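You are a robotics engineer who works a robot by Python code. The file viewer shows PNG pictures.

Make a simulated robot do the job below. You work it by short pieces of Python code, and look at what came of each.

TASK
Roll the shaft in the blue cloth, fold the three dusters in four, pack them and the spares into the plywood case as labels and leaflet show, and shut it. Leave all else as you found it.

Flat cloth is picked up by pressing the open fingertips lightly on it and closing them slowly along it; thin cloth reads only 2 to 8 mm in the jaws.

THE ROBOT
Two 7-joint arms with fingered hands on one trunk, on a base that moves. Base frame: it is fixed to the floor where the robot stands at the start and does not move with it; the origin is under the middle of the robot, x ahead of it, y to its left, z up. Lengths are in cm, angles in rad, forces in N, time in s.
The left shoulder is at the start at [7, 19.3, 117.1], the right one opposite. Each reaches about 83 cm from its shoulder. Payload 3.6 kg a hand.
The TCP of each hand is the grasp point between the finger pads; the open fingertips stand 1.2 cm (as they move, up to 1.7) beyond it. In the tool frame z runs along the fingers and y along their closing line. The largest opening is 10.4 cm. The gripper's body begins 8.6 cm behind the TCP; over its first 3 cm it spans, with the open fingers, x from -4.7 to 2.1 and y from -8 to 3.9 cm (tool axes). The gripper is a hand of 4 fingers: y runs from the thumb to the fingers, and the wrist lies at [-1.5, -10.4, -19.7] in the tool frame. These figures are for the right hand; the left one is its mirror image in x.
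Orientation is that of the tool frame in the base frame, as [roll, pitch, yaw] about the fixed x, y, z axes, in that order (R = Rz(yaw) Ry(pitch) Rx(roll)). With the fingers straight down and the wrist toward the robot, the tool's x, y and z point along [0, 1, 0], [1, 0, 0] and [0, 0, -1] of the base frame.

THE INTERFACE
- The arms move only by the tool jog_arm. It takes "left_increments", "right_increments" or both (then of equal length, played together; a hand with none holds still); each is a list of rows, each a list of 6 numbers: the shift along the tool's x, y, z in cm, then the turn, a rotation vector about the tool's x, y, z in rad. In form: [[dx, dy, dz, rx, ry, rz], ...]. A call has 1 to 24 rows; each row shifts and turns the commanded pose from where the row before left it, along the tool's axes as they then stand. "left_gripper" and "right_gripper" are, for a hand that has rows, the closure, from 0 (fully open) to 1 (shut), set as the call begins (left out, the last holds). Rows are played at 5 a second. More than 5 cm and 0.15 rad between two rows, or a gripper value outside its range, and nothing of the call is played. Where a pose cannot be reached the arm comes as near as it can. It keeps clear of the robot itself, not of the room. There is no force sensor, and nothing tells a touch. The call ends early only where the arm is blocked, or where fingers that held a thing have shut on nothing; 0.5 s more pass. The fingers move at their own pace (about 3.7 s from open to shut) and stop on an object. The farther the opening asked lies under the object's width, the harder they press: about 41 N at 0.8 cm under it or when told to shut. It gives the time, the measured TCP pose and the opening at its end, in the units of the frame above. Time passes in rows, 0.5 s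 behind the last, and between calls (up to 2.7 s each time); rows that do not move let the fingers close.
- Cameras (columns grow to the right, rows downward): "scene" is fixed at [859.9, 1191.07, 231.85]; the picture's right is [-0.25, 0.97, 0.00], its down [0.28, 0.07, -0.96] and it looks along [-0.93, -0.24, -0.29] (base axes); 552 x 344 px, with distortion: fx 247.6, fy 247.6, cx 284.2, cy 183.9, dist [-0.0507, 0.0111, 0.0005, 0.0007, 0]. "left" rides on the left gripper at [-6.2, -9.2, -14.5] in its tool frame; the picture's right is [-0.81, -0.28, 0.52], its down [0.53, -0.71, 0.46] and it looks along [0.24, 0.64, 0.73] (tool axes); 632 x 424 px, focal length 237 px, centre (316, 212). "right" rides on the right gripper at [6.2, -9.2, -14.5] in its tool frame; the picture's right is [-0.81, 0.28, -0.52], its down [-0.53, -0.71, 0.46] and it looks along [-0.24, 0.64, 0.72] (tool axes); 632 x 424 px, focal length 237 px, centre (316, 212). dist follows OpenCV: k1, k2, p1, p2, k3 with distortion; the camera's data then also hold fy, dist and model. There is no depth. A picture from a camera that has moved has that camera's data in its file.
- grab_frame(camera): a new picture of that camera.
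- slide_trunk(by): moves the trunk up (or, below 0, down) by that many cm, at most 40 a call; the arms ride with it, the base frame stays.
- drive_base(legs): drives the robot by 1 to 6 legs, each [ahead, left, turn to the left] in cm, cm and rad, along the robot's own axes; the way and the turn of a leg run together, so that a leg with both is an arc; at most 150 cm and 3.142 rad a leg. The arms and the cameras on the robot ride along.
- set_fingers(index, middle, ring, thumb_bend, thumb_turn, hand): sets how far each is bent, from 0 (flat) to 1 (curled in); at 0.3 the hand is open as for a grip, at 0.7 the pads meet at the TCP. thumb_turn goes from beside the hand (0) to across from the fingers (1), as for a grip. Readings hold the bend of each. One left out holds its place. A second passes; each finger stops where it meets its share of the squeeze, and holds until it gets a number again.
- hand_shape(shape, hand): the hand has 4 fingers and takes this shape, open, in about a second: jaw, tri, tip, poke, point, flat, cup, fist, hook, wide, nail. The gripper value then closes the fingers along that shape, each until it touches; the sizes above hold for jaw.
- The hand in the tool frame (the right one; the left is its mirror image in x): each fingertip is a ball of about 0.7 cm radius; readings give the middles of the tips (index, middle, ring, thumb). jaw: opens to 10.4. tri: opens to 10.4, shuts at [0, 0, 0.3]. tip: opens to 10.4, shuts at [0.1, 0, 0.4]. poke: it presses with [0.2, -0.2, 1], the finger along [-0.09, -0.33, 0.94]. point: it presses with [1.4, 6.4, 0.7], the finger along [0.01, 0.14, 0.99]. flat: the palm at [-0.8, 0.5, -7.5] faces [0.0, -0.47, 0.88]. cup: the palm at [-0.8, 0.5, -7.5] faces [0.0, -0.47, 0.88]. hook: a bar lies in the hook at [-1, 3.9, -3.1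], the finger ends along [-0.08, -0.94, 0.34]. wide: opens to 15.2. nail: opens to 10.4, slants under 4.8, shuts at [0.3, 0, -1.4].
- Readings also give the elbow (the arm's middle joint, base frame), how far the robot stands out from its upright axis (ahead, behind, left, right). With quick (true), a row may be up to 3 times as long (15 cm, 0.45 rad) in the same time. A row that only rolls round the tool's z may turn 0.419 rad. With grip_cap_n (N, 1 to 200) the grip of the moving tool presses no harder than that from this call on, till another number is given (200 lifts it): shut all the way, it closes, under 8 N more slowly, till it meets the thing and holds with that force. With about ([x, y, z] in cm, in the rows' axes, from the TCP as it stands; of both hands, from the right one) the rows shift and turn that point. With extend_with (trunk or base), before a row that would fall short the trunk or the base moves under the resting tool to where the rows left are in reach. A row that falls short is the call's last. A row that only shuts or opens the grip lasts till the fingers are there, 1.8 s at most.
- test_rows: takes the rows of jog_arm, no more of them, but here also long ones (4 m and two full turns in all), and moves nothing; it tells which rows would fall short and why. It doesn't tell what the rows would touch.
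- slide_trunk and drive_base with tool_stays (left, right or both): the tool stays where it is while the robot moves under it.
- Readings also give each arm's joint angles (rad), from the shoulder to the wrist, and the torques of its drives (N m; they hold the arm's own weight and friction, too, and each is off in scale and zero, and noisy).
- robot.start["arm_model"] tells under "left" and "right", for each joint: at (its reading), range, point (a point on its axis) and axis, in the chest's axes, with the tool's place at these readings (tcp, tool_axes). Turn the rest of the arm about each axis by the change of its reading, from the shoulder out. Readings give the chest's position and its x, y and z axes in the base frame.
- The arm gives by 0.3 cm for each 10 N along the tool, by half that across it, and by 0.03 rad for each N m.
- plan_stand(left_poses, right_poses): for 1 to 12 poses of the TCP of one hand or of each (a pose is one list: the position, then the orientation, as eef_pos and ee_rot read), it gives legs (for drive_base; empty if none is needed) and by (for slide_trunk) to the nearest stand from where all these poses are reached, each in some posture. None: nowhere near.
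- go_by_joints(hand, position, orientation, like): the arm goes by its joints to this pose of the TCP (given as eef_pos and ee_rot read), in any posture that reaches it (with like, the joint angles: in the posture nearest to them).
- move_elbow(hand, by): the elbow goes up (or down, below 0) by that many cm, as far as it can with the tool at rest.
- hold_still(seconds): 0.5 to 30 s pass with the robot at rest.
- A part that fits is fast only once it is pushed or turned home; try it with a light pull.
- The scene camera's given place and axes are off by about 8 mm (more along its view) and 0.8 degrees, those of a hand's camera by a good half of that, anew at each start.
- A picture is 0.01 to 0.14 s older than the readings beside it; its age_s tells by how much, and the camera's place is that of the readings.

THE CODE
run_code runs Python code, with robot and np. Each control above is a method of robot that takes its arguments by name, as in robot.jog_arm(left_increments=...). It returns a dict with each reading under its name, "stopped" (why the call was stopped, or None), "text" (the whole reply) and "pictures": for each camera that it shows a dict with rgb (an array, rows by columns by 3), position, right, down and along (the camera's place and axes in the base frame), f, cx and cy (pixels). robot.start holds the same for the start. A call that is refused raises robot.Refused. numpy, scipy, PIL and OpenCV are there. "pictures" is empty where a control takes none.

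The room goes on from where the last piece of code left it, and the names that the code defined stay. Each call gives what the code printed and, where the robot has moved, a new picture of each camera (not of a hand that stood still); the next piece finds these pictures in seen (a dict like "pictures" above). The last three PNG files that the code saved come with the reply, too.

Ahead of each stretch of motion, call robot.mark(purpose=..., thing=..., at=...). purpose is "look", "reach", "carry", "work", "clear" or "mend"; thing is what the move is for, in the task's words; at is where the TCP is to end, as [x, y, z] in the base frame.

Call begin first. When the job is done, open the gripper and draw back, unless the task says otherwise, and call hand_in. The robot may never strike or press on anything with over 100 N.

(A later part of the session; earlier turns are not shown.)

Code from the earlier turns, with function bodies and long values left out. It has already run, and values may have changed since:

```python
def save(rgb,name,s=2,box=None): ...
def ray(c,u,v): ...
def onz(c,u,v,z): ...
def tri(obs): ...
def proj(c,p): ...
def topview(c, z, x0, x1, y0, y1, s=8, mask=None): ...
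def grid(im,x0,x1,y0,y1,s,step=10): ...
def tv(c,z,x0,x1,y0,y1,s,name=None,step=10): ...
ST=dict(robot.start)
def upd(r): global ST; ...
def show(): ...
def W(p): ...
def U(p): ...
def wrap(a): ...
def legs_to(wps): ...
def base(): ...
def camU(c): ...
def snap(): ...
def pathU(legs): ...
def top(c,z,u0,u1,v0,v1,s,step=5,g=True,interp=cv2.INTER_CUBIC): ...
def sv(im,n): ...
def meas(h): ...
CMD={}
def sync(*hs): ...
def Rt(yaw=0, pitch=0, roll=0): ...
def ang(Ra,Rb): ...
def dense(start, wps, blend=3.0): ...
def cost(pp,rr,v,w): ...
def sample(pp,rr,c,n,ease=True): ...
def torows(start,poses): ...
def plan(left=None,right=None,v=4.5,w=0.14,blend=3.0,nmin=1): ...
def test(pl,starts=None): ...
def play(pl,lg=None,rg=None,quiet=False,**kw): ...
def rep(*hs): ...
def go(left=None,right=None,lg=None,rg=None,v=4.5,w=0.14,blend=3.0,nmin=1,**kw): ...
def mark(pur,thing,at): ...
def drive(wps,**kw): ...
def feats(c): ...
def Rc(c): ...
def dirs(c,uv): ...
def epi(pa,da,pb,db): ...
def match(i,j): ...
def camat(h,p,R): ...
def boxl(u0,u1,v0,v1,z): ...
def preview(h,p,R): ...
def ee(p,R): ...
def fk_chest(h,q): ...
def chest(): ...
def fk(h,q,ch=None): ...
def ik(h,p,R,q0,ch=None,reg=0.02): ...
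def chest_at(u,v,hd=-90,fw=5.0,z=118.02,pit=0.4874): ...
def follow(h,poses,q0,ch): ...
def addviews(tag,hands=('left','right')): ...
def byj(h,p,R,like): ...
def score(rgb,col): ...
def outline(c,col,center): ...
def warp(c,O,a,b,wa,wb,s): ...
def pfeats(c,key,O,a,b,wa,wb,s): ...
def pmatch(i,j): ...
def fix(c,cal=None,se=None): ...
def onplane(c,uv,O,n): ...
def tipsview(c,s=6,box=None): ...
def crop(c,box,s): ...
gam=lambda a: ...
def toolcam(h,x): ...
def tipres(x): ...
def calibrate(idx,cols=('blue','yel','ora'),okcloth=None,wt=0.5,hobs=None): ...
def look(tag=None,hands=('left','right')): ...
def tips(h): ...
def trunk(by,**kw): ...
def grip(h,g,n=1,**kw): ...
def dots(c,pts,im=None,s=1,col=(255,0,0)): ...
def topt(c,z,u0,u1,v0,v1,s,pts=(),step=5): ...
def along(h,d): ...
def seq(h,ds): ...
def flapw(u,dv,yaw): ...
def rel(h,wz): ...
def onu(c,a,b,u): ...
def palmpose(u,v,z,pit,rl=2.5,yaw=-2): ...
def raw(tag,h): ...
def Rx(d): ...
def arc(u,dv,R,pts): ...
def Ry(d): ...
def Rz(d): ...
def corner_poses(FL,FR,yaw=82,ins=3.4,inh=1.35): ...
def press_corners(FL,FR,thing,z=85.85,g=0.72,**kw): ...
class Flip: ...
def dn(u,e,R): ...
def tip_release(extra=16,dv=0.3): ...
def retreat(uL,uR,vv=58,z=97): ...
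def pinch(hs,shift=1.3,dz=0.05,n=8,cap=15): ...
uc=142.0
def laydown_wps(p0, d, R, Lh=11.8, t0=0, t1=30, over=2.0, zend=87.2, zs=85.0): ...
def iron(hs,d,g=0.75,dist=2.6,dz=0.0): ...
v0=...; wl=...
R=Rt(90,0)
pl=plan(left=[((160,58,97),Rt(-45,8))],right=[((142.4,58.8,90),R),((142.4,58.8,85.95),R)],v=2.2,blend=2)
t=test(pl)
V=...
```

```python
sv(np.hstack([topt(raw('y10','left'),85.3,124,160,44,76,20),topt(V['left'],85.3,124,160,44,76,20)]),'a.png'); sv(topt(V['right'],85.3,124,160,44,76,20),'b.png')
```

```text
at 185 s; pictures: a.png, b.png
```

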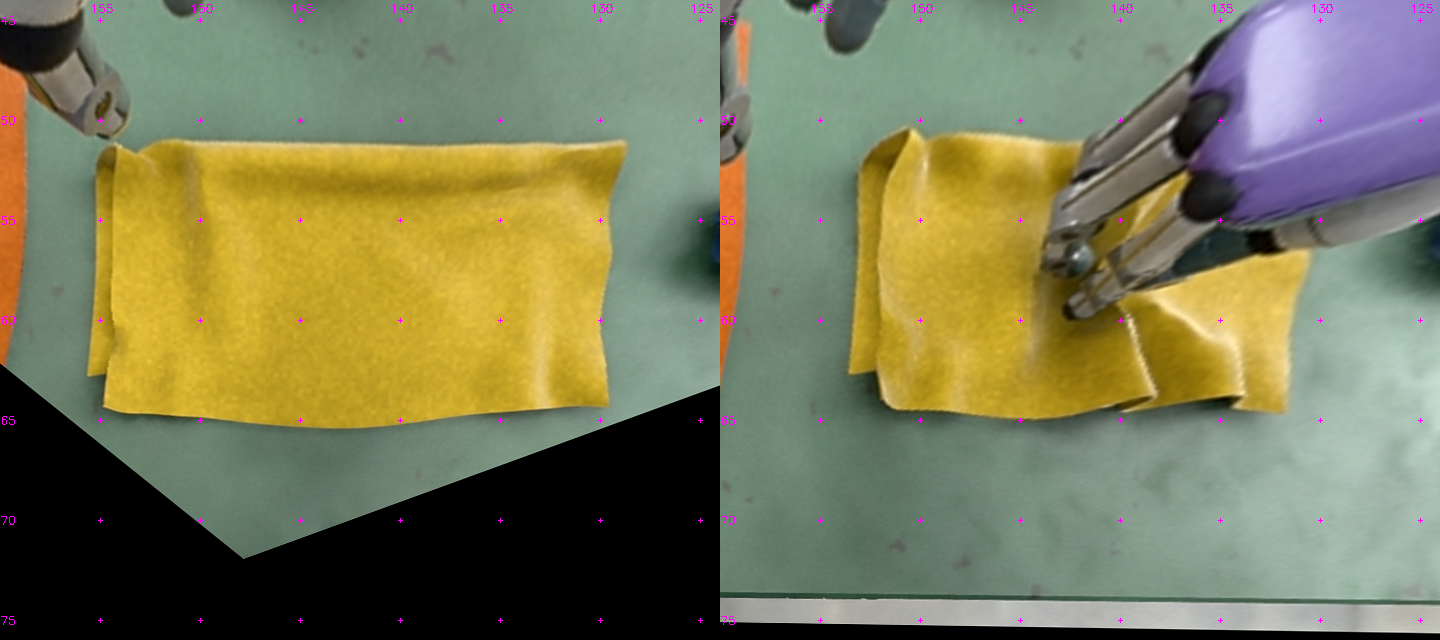

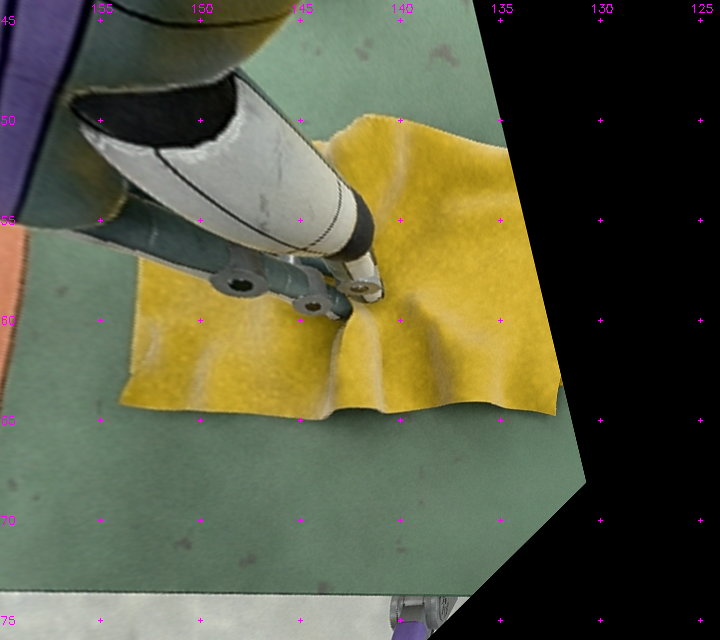

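```python
pl=plan(right=[((142.4,58.8,94),None),((144,62.5,99.3),None)],v=2,blend=3); t=test(pl); print(t)
if t.startswith('every'):
    play(pl); print(ST['right_fingertips'])
    V=look('y12'); sv(np.hstack([crop(V['left'],(300,0,632,344),2.4),crop(V['right'],(60,80,392,424),2.4)]),'b.png')
```

```text
every row is in reach
right fingertips at the last pose, as now bent (base frame): [[115.5, 106.8, 98.9], [116.5, 104.9, 98.8], [116.8, 103.3, 99.2], [114.7, 105.6, 98.8]]
right at [144.04  62.49  99.23] err [ 0.04 -0.01 -0.07] rot err [-0.002  0.004 -0.003] w 0.0 q [ 1.14  0.36 -0.77  1.88  1.23 -1.56 -0.46] elb [113.  76. 105.]
[[0.86, -0.06, 0.32], [-1.17, 0.29, 0.42], [-2.8, 0.04, 0.02], [-0.09, -1.01, 0.32]]
at 188 s; pictures: scene, right, b.png
```

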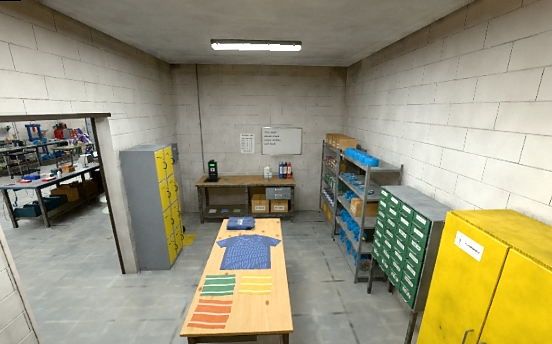

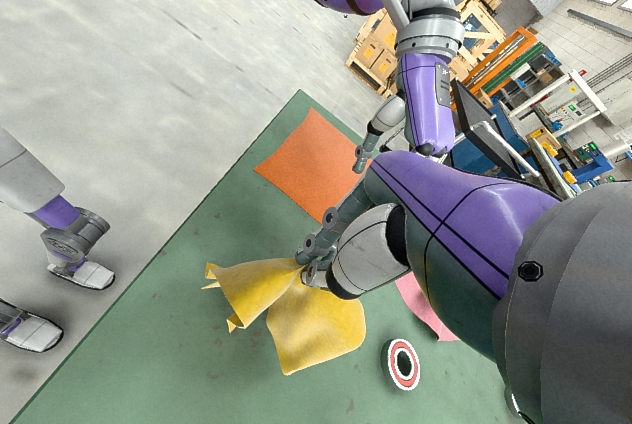

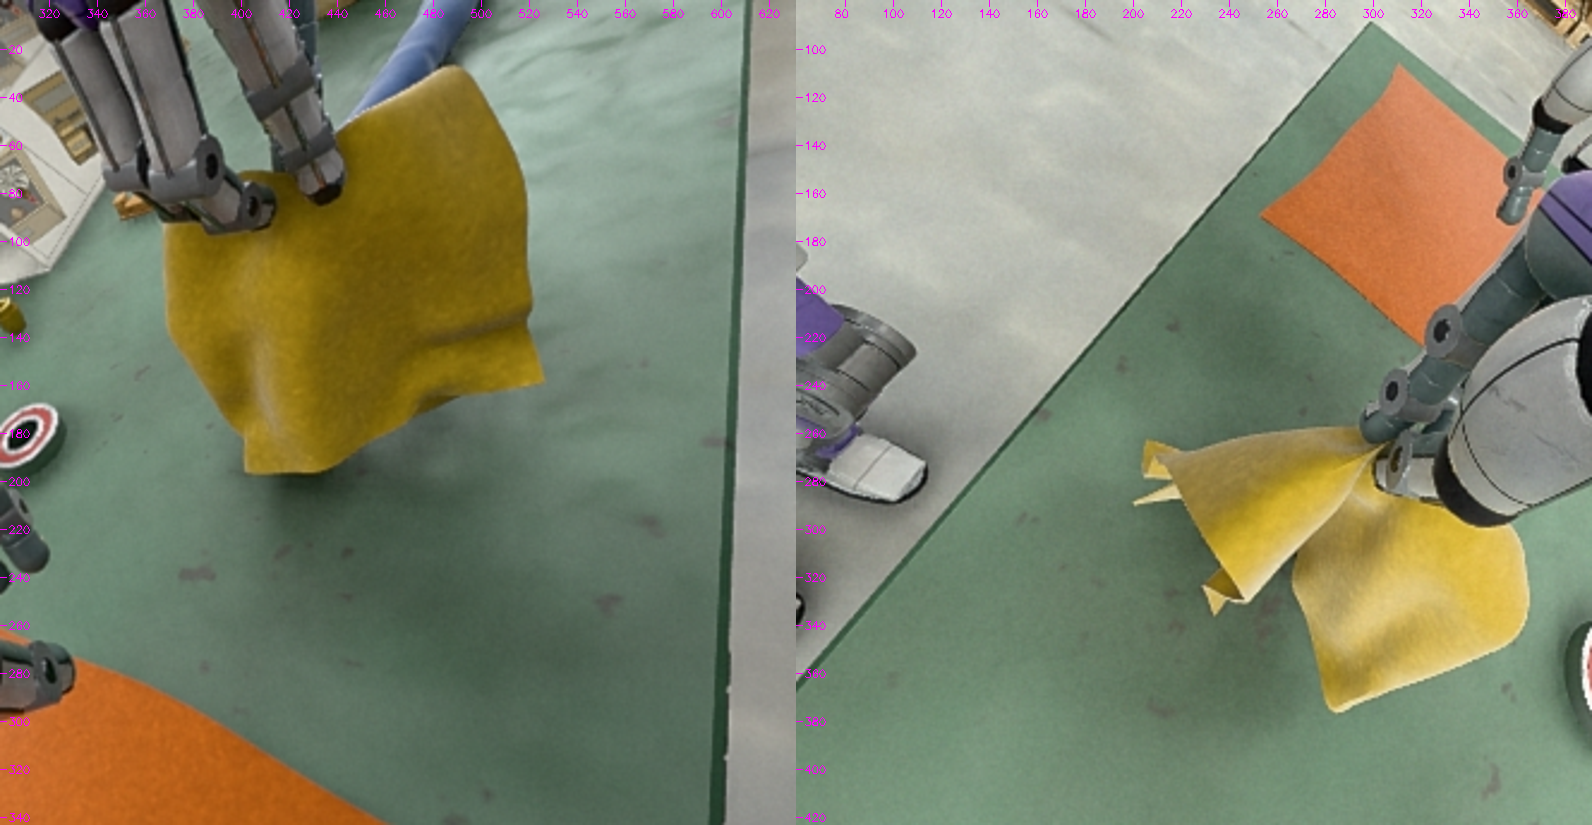

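```python
w=laydown_wps((131,64),(1,0),Rt(90,0),Lh=11.8,t1=25,zend=87.1,over=2.5)
w[0]=(np.array(w[0][0])+[0,0,1.0],w[0][1]); print([np.round(p,1) for p,R in w])
pl=plan(left=[((165,60,97),Rt(-50,8))],right=w,v=1.6,blend=1.0); t=test(pl); print(t)
if t.startswith('every'):
    mark('work','the yellow duster',w[-1][0])
    play(pl); print(ST['right_fingertips'])
    V=look('y13'); sv(np.hstack([crop(V['left'],(300,0,632,344),2.4),crop(V['right'],(60,80,392,424),2.4)]),'b.png')
```

```text
[array([130.5,  64. ,  99.7]), array([133.5,  64. ,  96.4]), array([143.6,  64. ,  87.9]), array([144.6,  64. ,  87.1])]
every row is in reach
left fingertips at the last pose, as now bent (base frame): [[134.9, 109.0, 96.8], [136.4, 108.1, 96.8], [137.9, 107.3, 97.2], [137.5, 112.2, 96.3]]
right fingertips at the last pose, as now bent (base frame): [[115.4, 108.4, 86.8], [116.4, 106.5, 86.5], [116.8, 104.9, 87.0], [115.0, 107.2, 87.2]]
left at [165.02  59.98  96.91] err [ 0.02 -0.02 -0.09] rot err [-0.004 -0.    -0.001] w 2.66 q [ 0.5   0.92 -0.08  2.04  1.33 -1.21 -0.43] elb [186.  93. 106.]
right at [144.62  63.95  87.01] err [ 0.02 -0.05 -0.09] rot err [ 0.     0.003 -0.003] w 0.0 q [ 1.13  0.2  -1.08  1.65  0.88 -1.65 -0.41] elb [119.  76. 104.]
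[[0.86, -0.06, 0.32], [-1.17, 0.29, 0.42], [-2.8, 0.04, 0.02], [-0.09, -1.01, 0.32]]
at 194 s; pictures: scene, right, left, b.png
```

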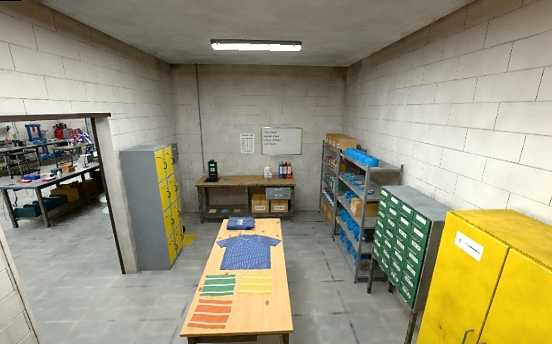

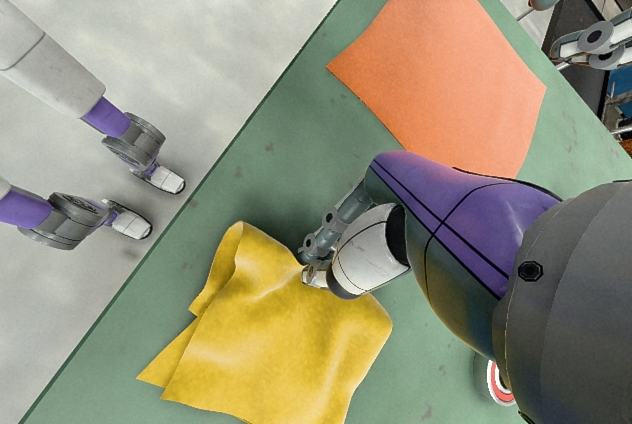

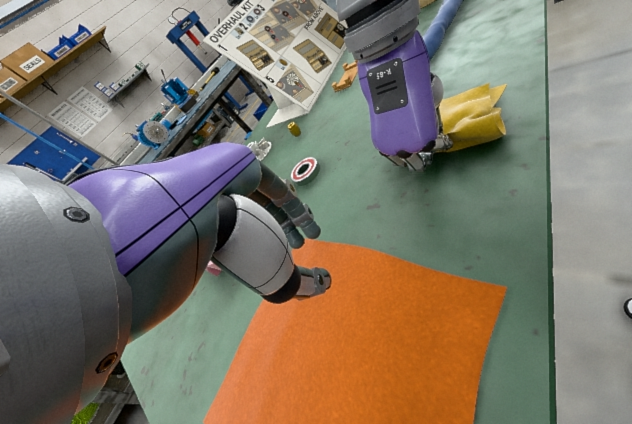

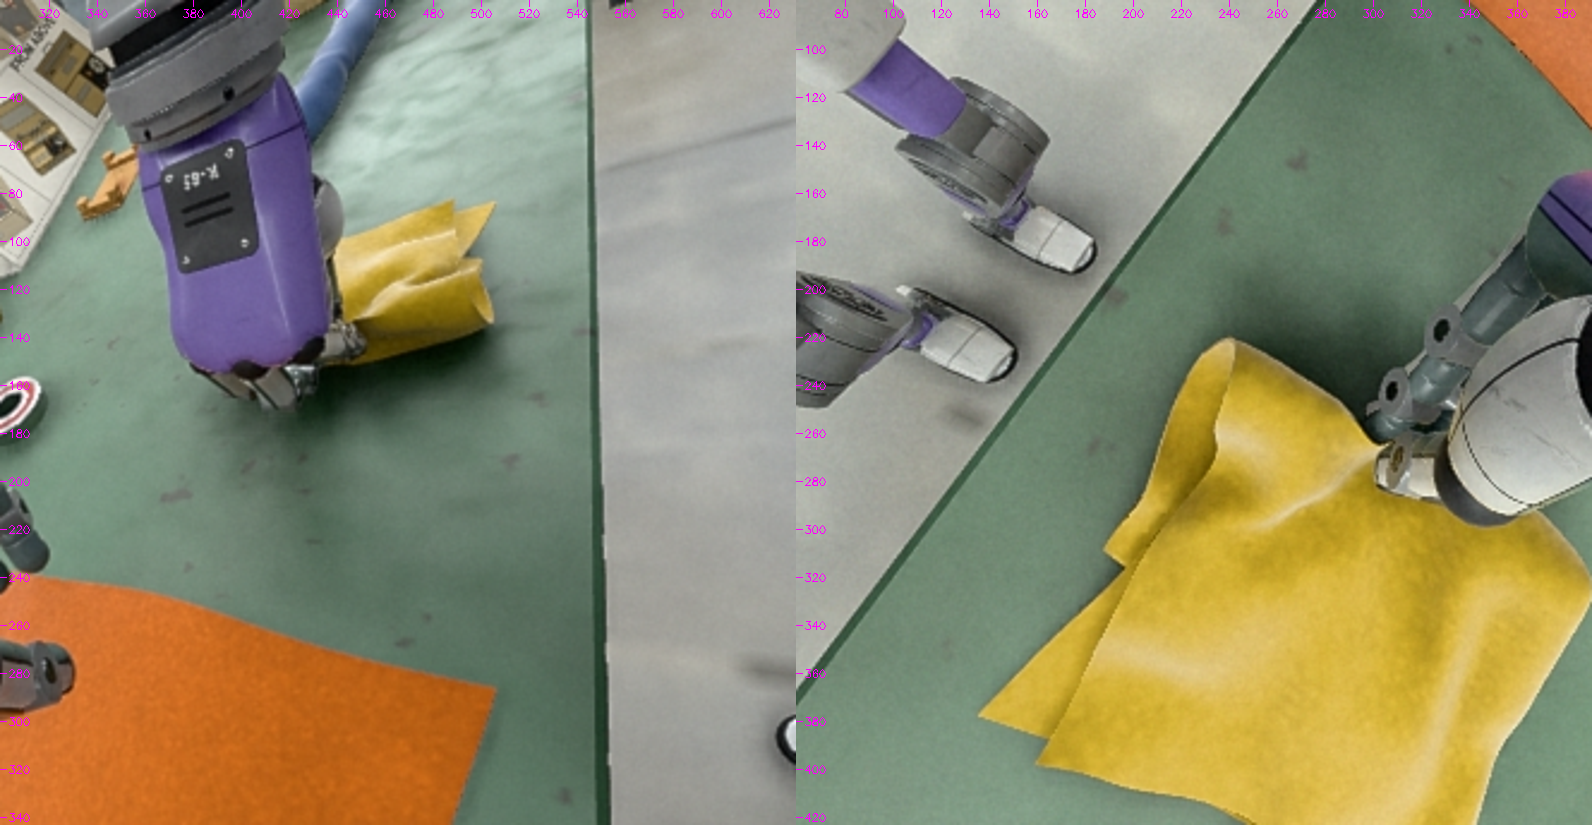

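```python
sv(np.hstack([topt(V[h],85.6,126,152,50,76,28) for h in ('left','right')]),'a.png'); sv(crop(V['right'],(110,200,330,424),5),'b.png')
```

```text
at 194 s; pictures: a.png, b.png
```

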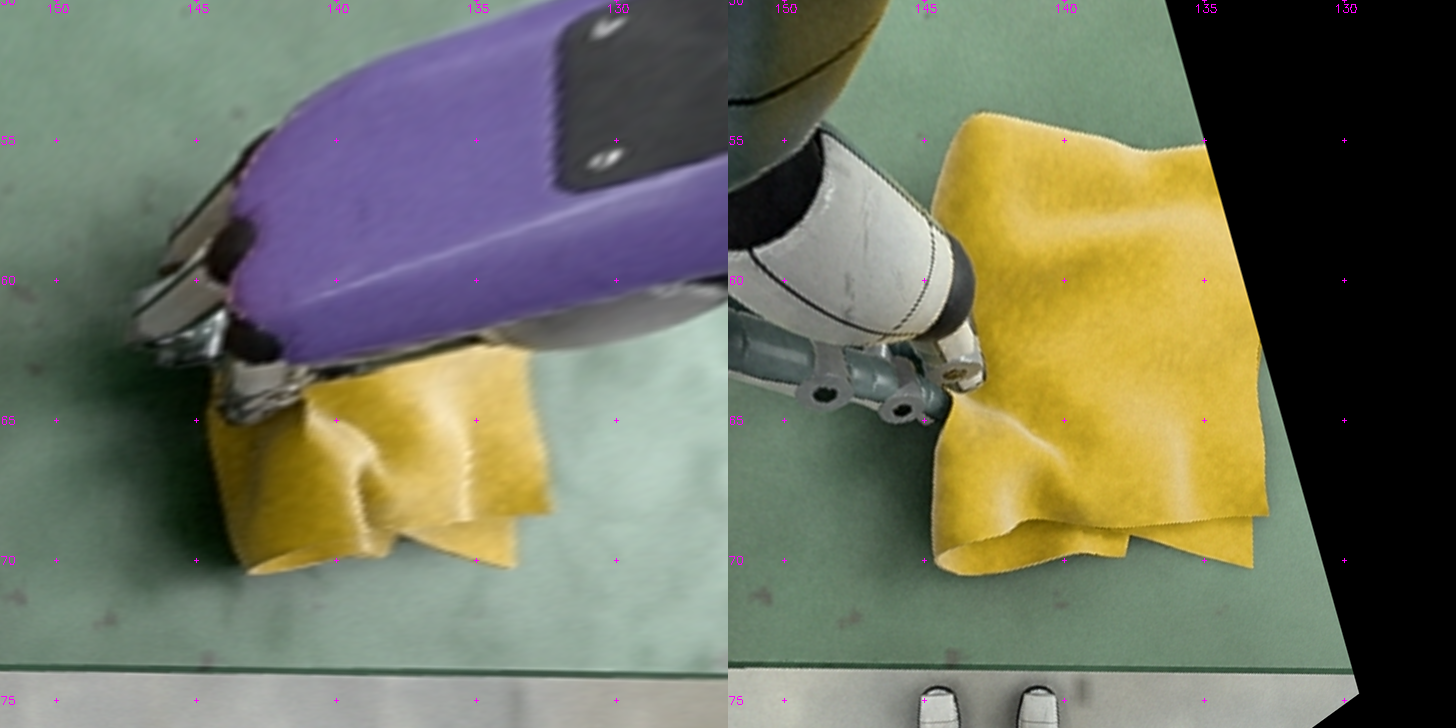

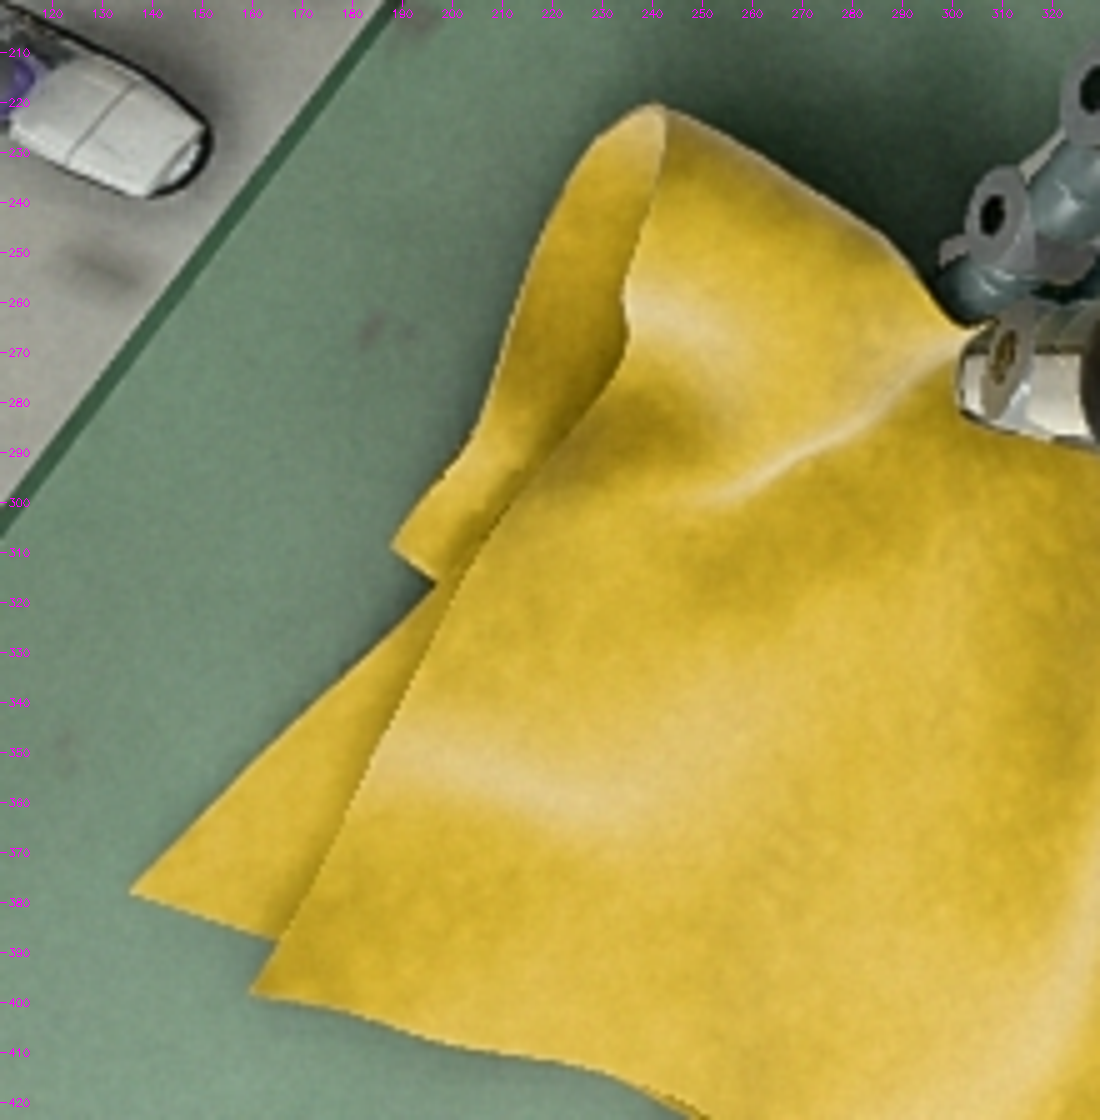

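```python
def edge_wps(u,yaw=0,v_end=59.0,zend=87.1,Lh=11.8,vs=78.0,t0=-12,t1=-25):
    return [((u,vs-2,100.2),Rt(yaw,t0)),((u,vs,98),Rt(yaw,t0)),((u,vs,92.5),Rt(yaw,t0-4)),((u,72,91.5),Rt(yaw,t0-6)),((u,v_end+3,88.2),Rt(yaw,t1)),((u,v_end,zend),Rt(yaw,t1))]
for u,yaw,t0 in [(135,0,-12),(135,0,-25),(135,10,0),(140,0,-12),(130,0,-12)]:
    w=[((140,64,96),Rt(75,-12)),((137,68,100.2),Rt(35,-10))]+edge_wps(u,yaw,t0=t0)
    print(u,yaw,t0,test(plan(right=w,v=3,blend=2)).split('\n')[0])
```

```text
135 0 -12 right hand would fall short: row 11, 12, 13, 14 (row 11: joint 4, 6 at its end (1 is at the shoulder); short by 0.5 cm and 0.035 rad; another posture of the arm reaches the last pose; with extend_with the robot looks for a place from which the rows are in reach)
135 0 -25 right hand would fall short: row 15 (row 15: joint 4 at its end (1 is at the shoulder); short by 1.0 cm and 0.0 rad; another posture of the arm reaches the last pose; with extend_with the robot looks for a place from which the rows are in reach)
135 10 0 right hand would fall short: row 10, 11, 12, 13 (row 10: joint 4 at its end (1 is at the shoulder); short by 0.7 cm and 0.035 rad; another posture of the arm reaches the last pose; with extend_with the robot looks for a place from which the rows are in reach)
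140 0 -12 right hand would fall short: row 14 (row 14: joint 4, 6 at its end (1 is at the shoulder); short by 2.8 cm and 0.017 rad; another posture of the arm reaches the last pose; with extend_with the robot looks for a place from which the rows are in reach)
130 0 -12 right hand would fall short: row 11, 12, 13, 14 (row 11: joint 4 at its end (1 is at the shoulder); short by 1.6 cm and 0.087 rad; another posture of the arm reaches the last pose; with extend_with the robot looks for a place from which the rows are in reach)
at 194 s; pictures: scene
```

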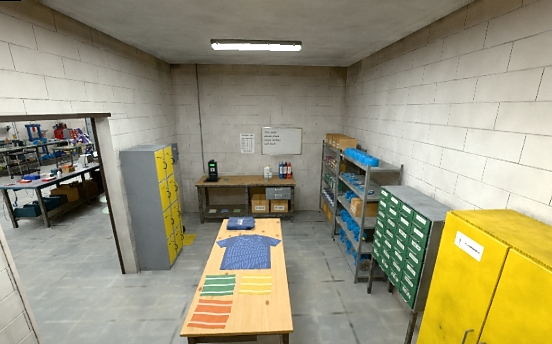

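```python
mark('mend','the yellow duster',(137,78,93))
trunk(5); rep()
best=None
for u,yaw,t0 in [(136,0,-12),(136,0,-20),(140,0,-12),(136,10,-5)]:
    w=[((140,65,98),Rt(65,-12)),((137,69,99.6),Rt(30,-10))]+edge_wps(u,yaw,t0=t0)
    pl=plan(right=w,v=3,blend=2); t=test(pl); print(u,yaw,t0,t.split('\n')[0])
    if t.startswith('every'): best=(u,yaw,t0); break
```

```text
trunk [-52.4, 1.2] [141.7 104.4 130.6]
left at [164.96  59.99 101.76] err [0. 0. 0.] rot err [0. 0. 0.] w 2.66 q [ 0.51  0.97 -0.3   1.9   1.38 -1.11 -0.45] elb [186.  94. 114.]
right at [144.7   64.02  91.88] err [0. 0. 0.] rot err [0. 0. 0.] w 0.0 q [ 0.99  0.16 -1.05  1.5   0.88 -1.61 -0.51] elb [120.  79. 110.]
136 0 -12 every row is in reach
at 196 s; pictures: scene, right, left
```

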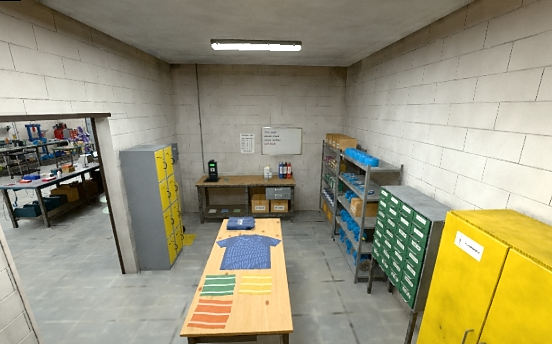

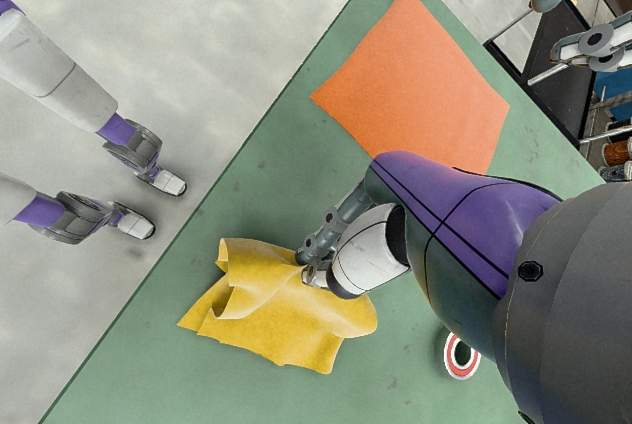

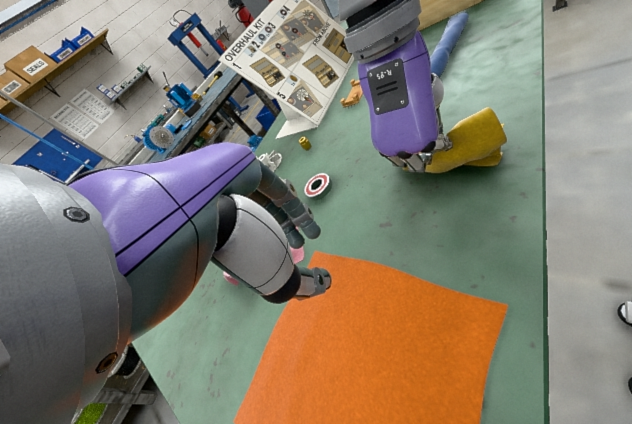

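```python
w=[((140,65,98),Rt(65,-12)),((137,69,99.6),Rt(30,-10))]+edge_wps(136,0,t0=-12)
play(plan(right=w[:5],left=[((161,63,99),Rt(-55,8))],v=2.5,blend=2))
V=look('y14'); a=np.hstack([crop(V['left'],(300,0,632,344),2.4),crop(V['right'],(60,80,392,424),2.4)])
play(plan(right=w[5:],v=1.8,blend=2)); print(ST['right_fingertips'])
V=look('y15'); sv(np.vstack([a,np.hstack([crop(V['left'],(300,0,632,344),2.4),crop(V['right'],(60,80,392,424),2.4)])]),'b.png')
```

```text
left at [161.05  63.    99.16] err [ 0.05 -0.    0.16] rot err [-0.001 -0.003  0.   ] w 2.66 q [ 0.44  0.94 -0.34  2.    1.32 -1.07 -0.45] elb [186.  95. 112.]
right at [135.87  77.94  92.58] err [-0.13 -0.06  0.08] rot err [0.005 0.002 0.004] w 0.0 q [ 0.81  0.64 -1.3   2.37  0.44 -1.79  1.43] elb [106.  86. 109.]
right at [135.95  58.94  87.17] err [-0.05 -0.06  0.07] rot err [ 0.    -0.006  0.002] w 0.0 q [ 1.02  0.4  -1.16  1.46  0.75 -1.44  0.93] elb [113.  79. 111.]
[[0.86, -0.06, 0.32], [-1.17, 0.29, 0.42], [-2.8, 0.04, 0.02], [-0.15, -1.03, 0.21]]
at 203 s; pictures: scene, right, left, b.png
```

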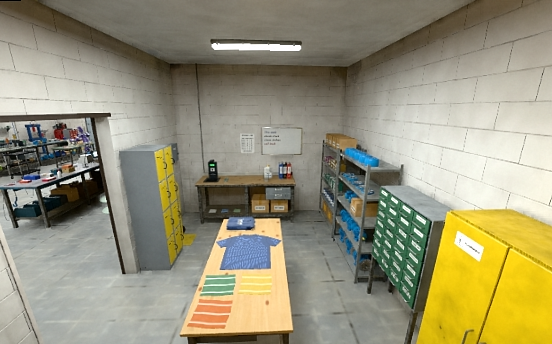

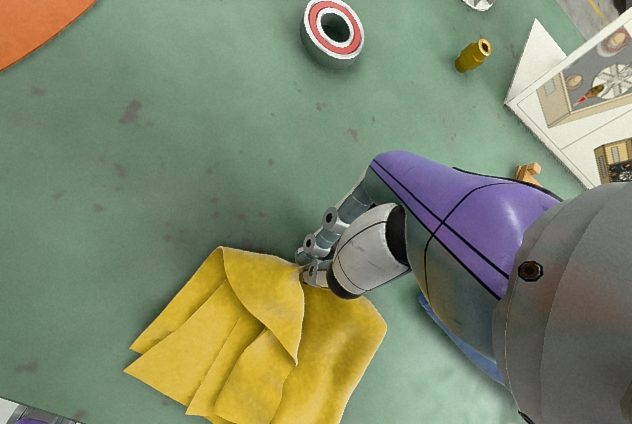

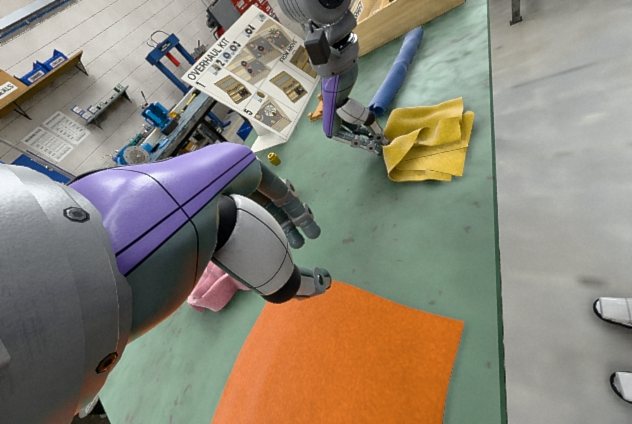

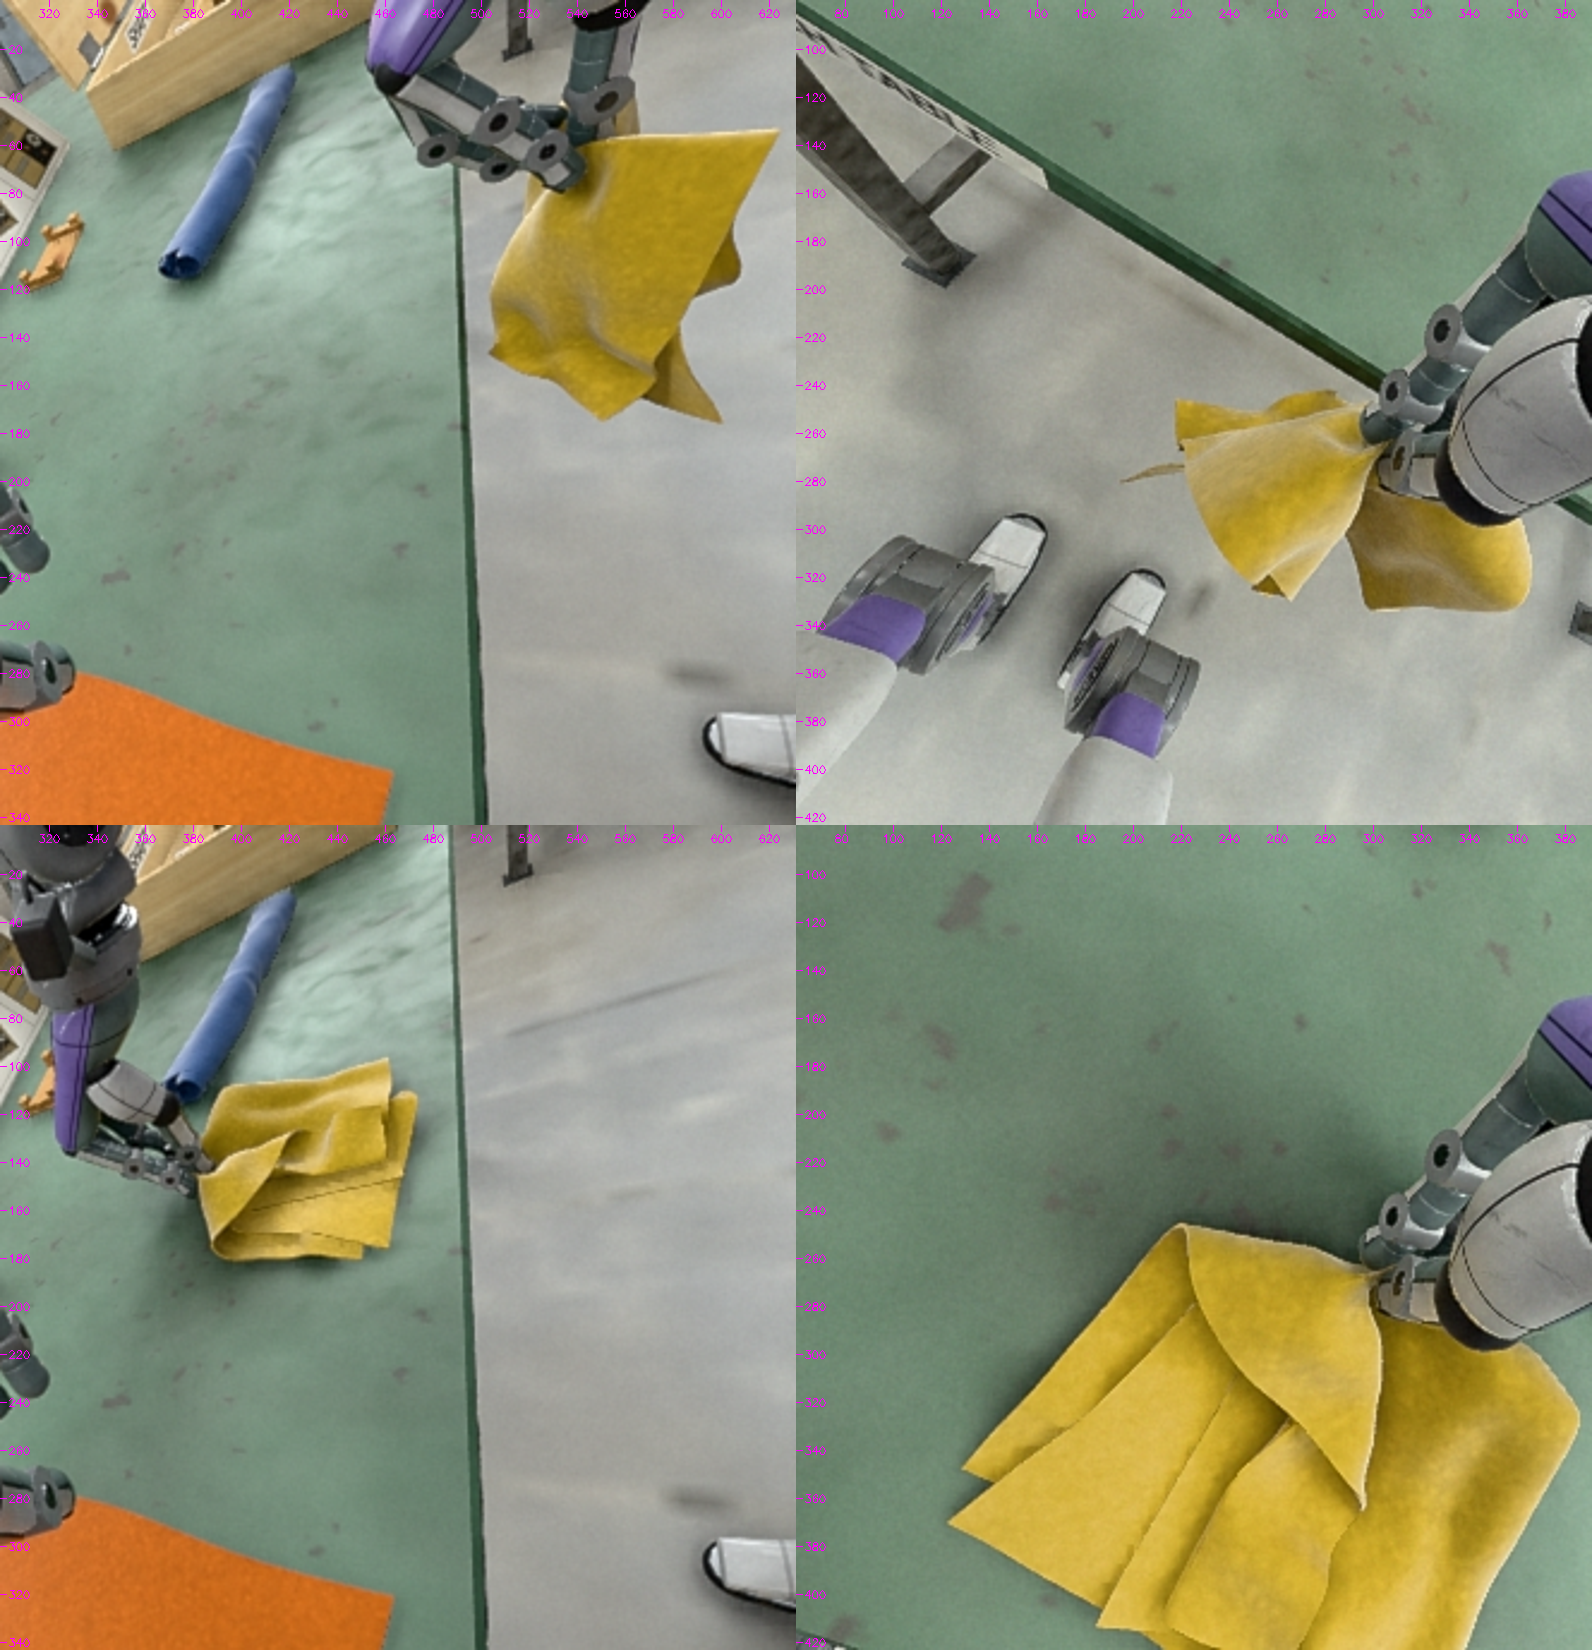

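```python
sv(np.hstack([topt(V[h],85.6,124,150,52,78,28) for h in ('left','right')]),'a.png'); sv(crop(V['left'],(370,85,490,195),9),'b.png')
l,r_=V['left'],V['right']
print('inner',tri([(l,466,145),(r_,186,413)]),'pleat',tri([(l,422,127),(r_,296,364)]),'outer edge',tri([(l,413,142),(r_,266,329)]))
```

```text
inner (array([138.48,  71.23,  85.78]), [0.01, 0.01]) pleat (array([133.82,  65.67,  87.09]), [0.15, 0.15]) outer edge (array([136.84,  64.59,  87.06]), [0.04, 0.04])
at 203 s; pictures: a.png, b.png
```

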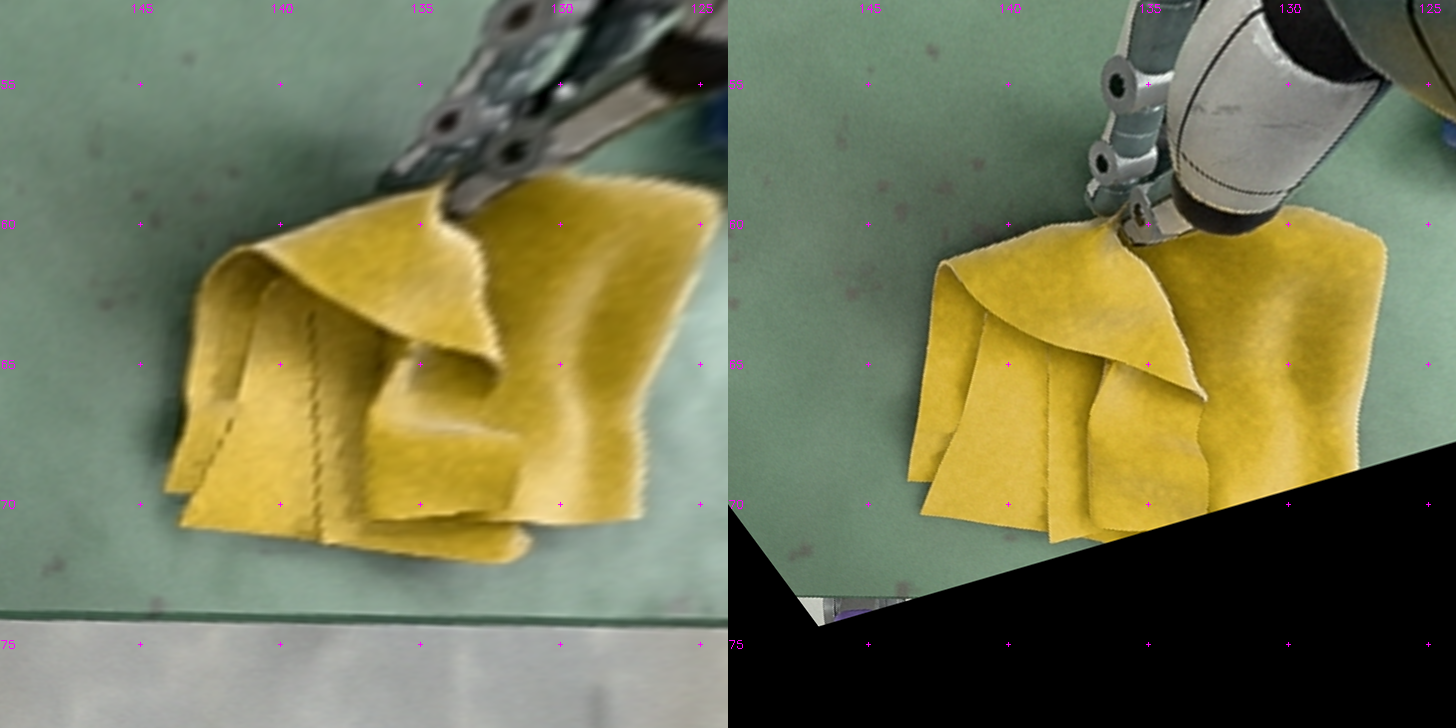

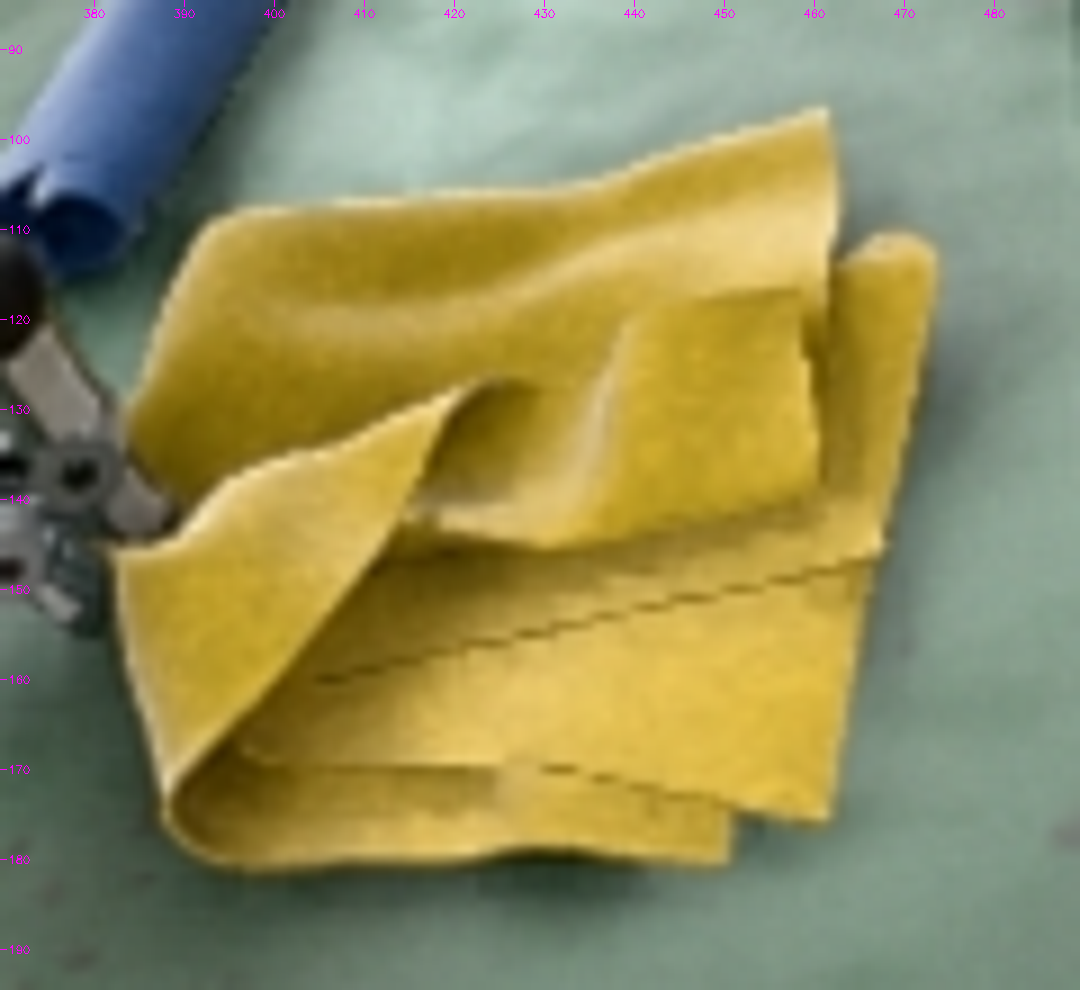

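```python
c=look('s66')
print(c.keys())
print(meas('left'),meas('right'))
```

```text
dict_keys(['left', 'right'])
(array([161.06732687,  63.00416426,  99.18      ]), array([[ 0.57383475, -0.81146539, -0.11062371],
       [-0.81896562, -0.56807704, -0.08114059],
       [ 0.003     ,  0.1371583 , -0.9905446 ]])) (array([135.94601601,  58.94152468,  87.17      ]), array([[ 0.99997915,  0.0047006 ,  0.0044276 ],
       [ 0.0023874 , -0.90618909,  0.42286597],
       [ 0.00599996, -0.42284658, -0.90618142]]))
at 203 s; pictures: none, as the robot has not moved
```

```python
sv(crop(c['left'],(0,0,632,424),2),'a.png')
sv(crop(c['right'],(0,0,632,424),2),'b.png')
im1=top(c['left'],85.6,120,152,52,78,22); im2=top(c['right'],85.6,120,152,52,78,22)
sv(np.hstack([im1,im2]),'c.png')
print(c['left']['position'],c['right']['position'])
```

```text
[166.54663093  74.74680498 112.06172804] [142.0721162   60.8677399  104.17036838]
at 203 s; pictures: a.png, b.png, c.png
```

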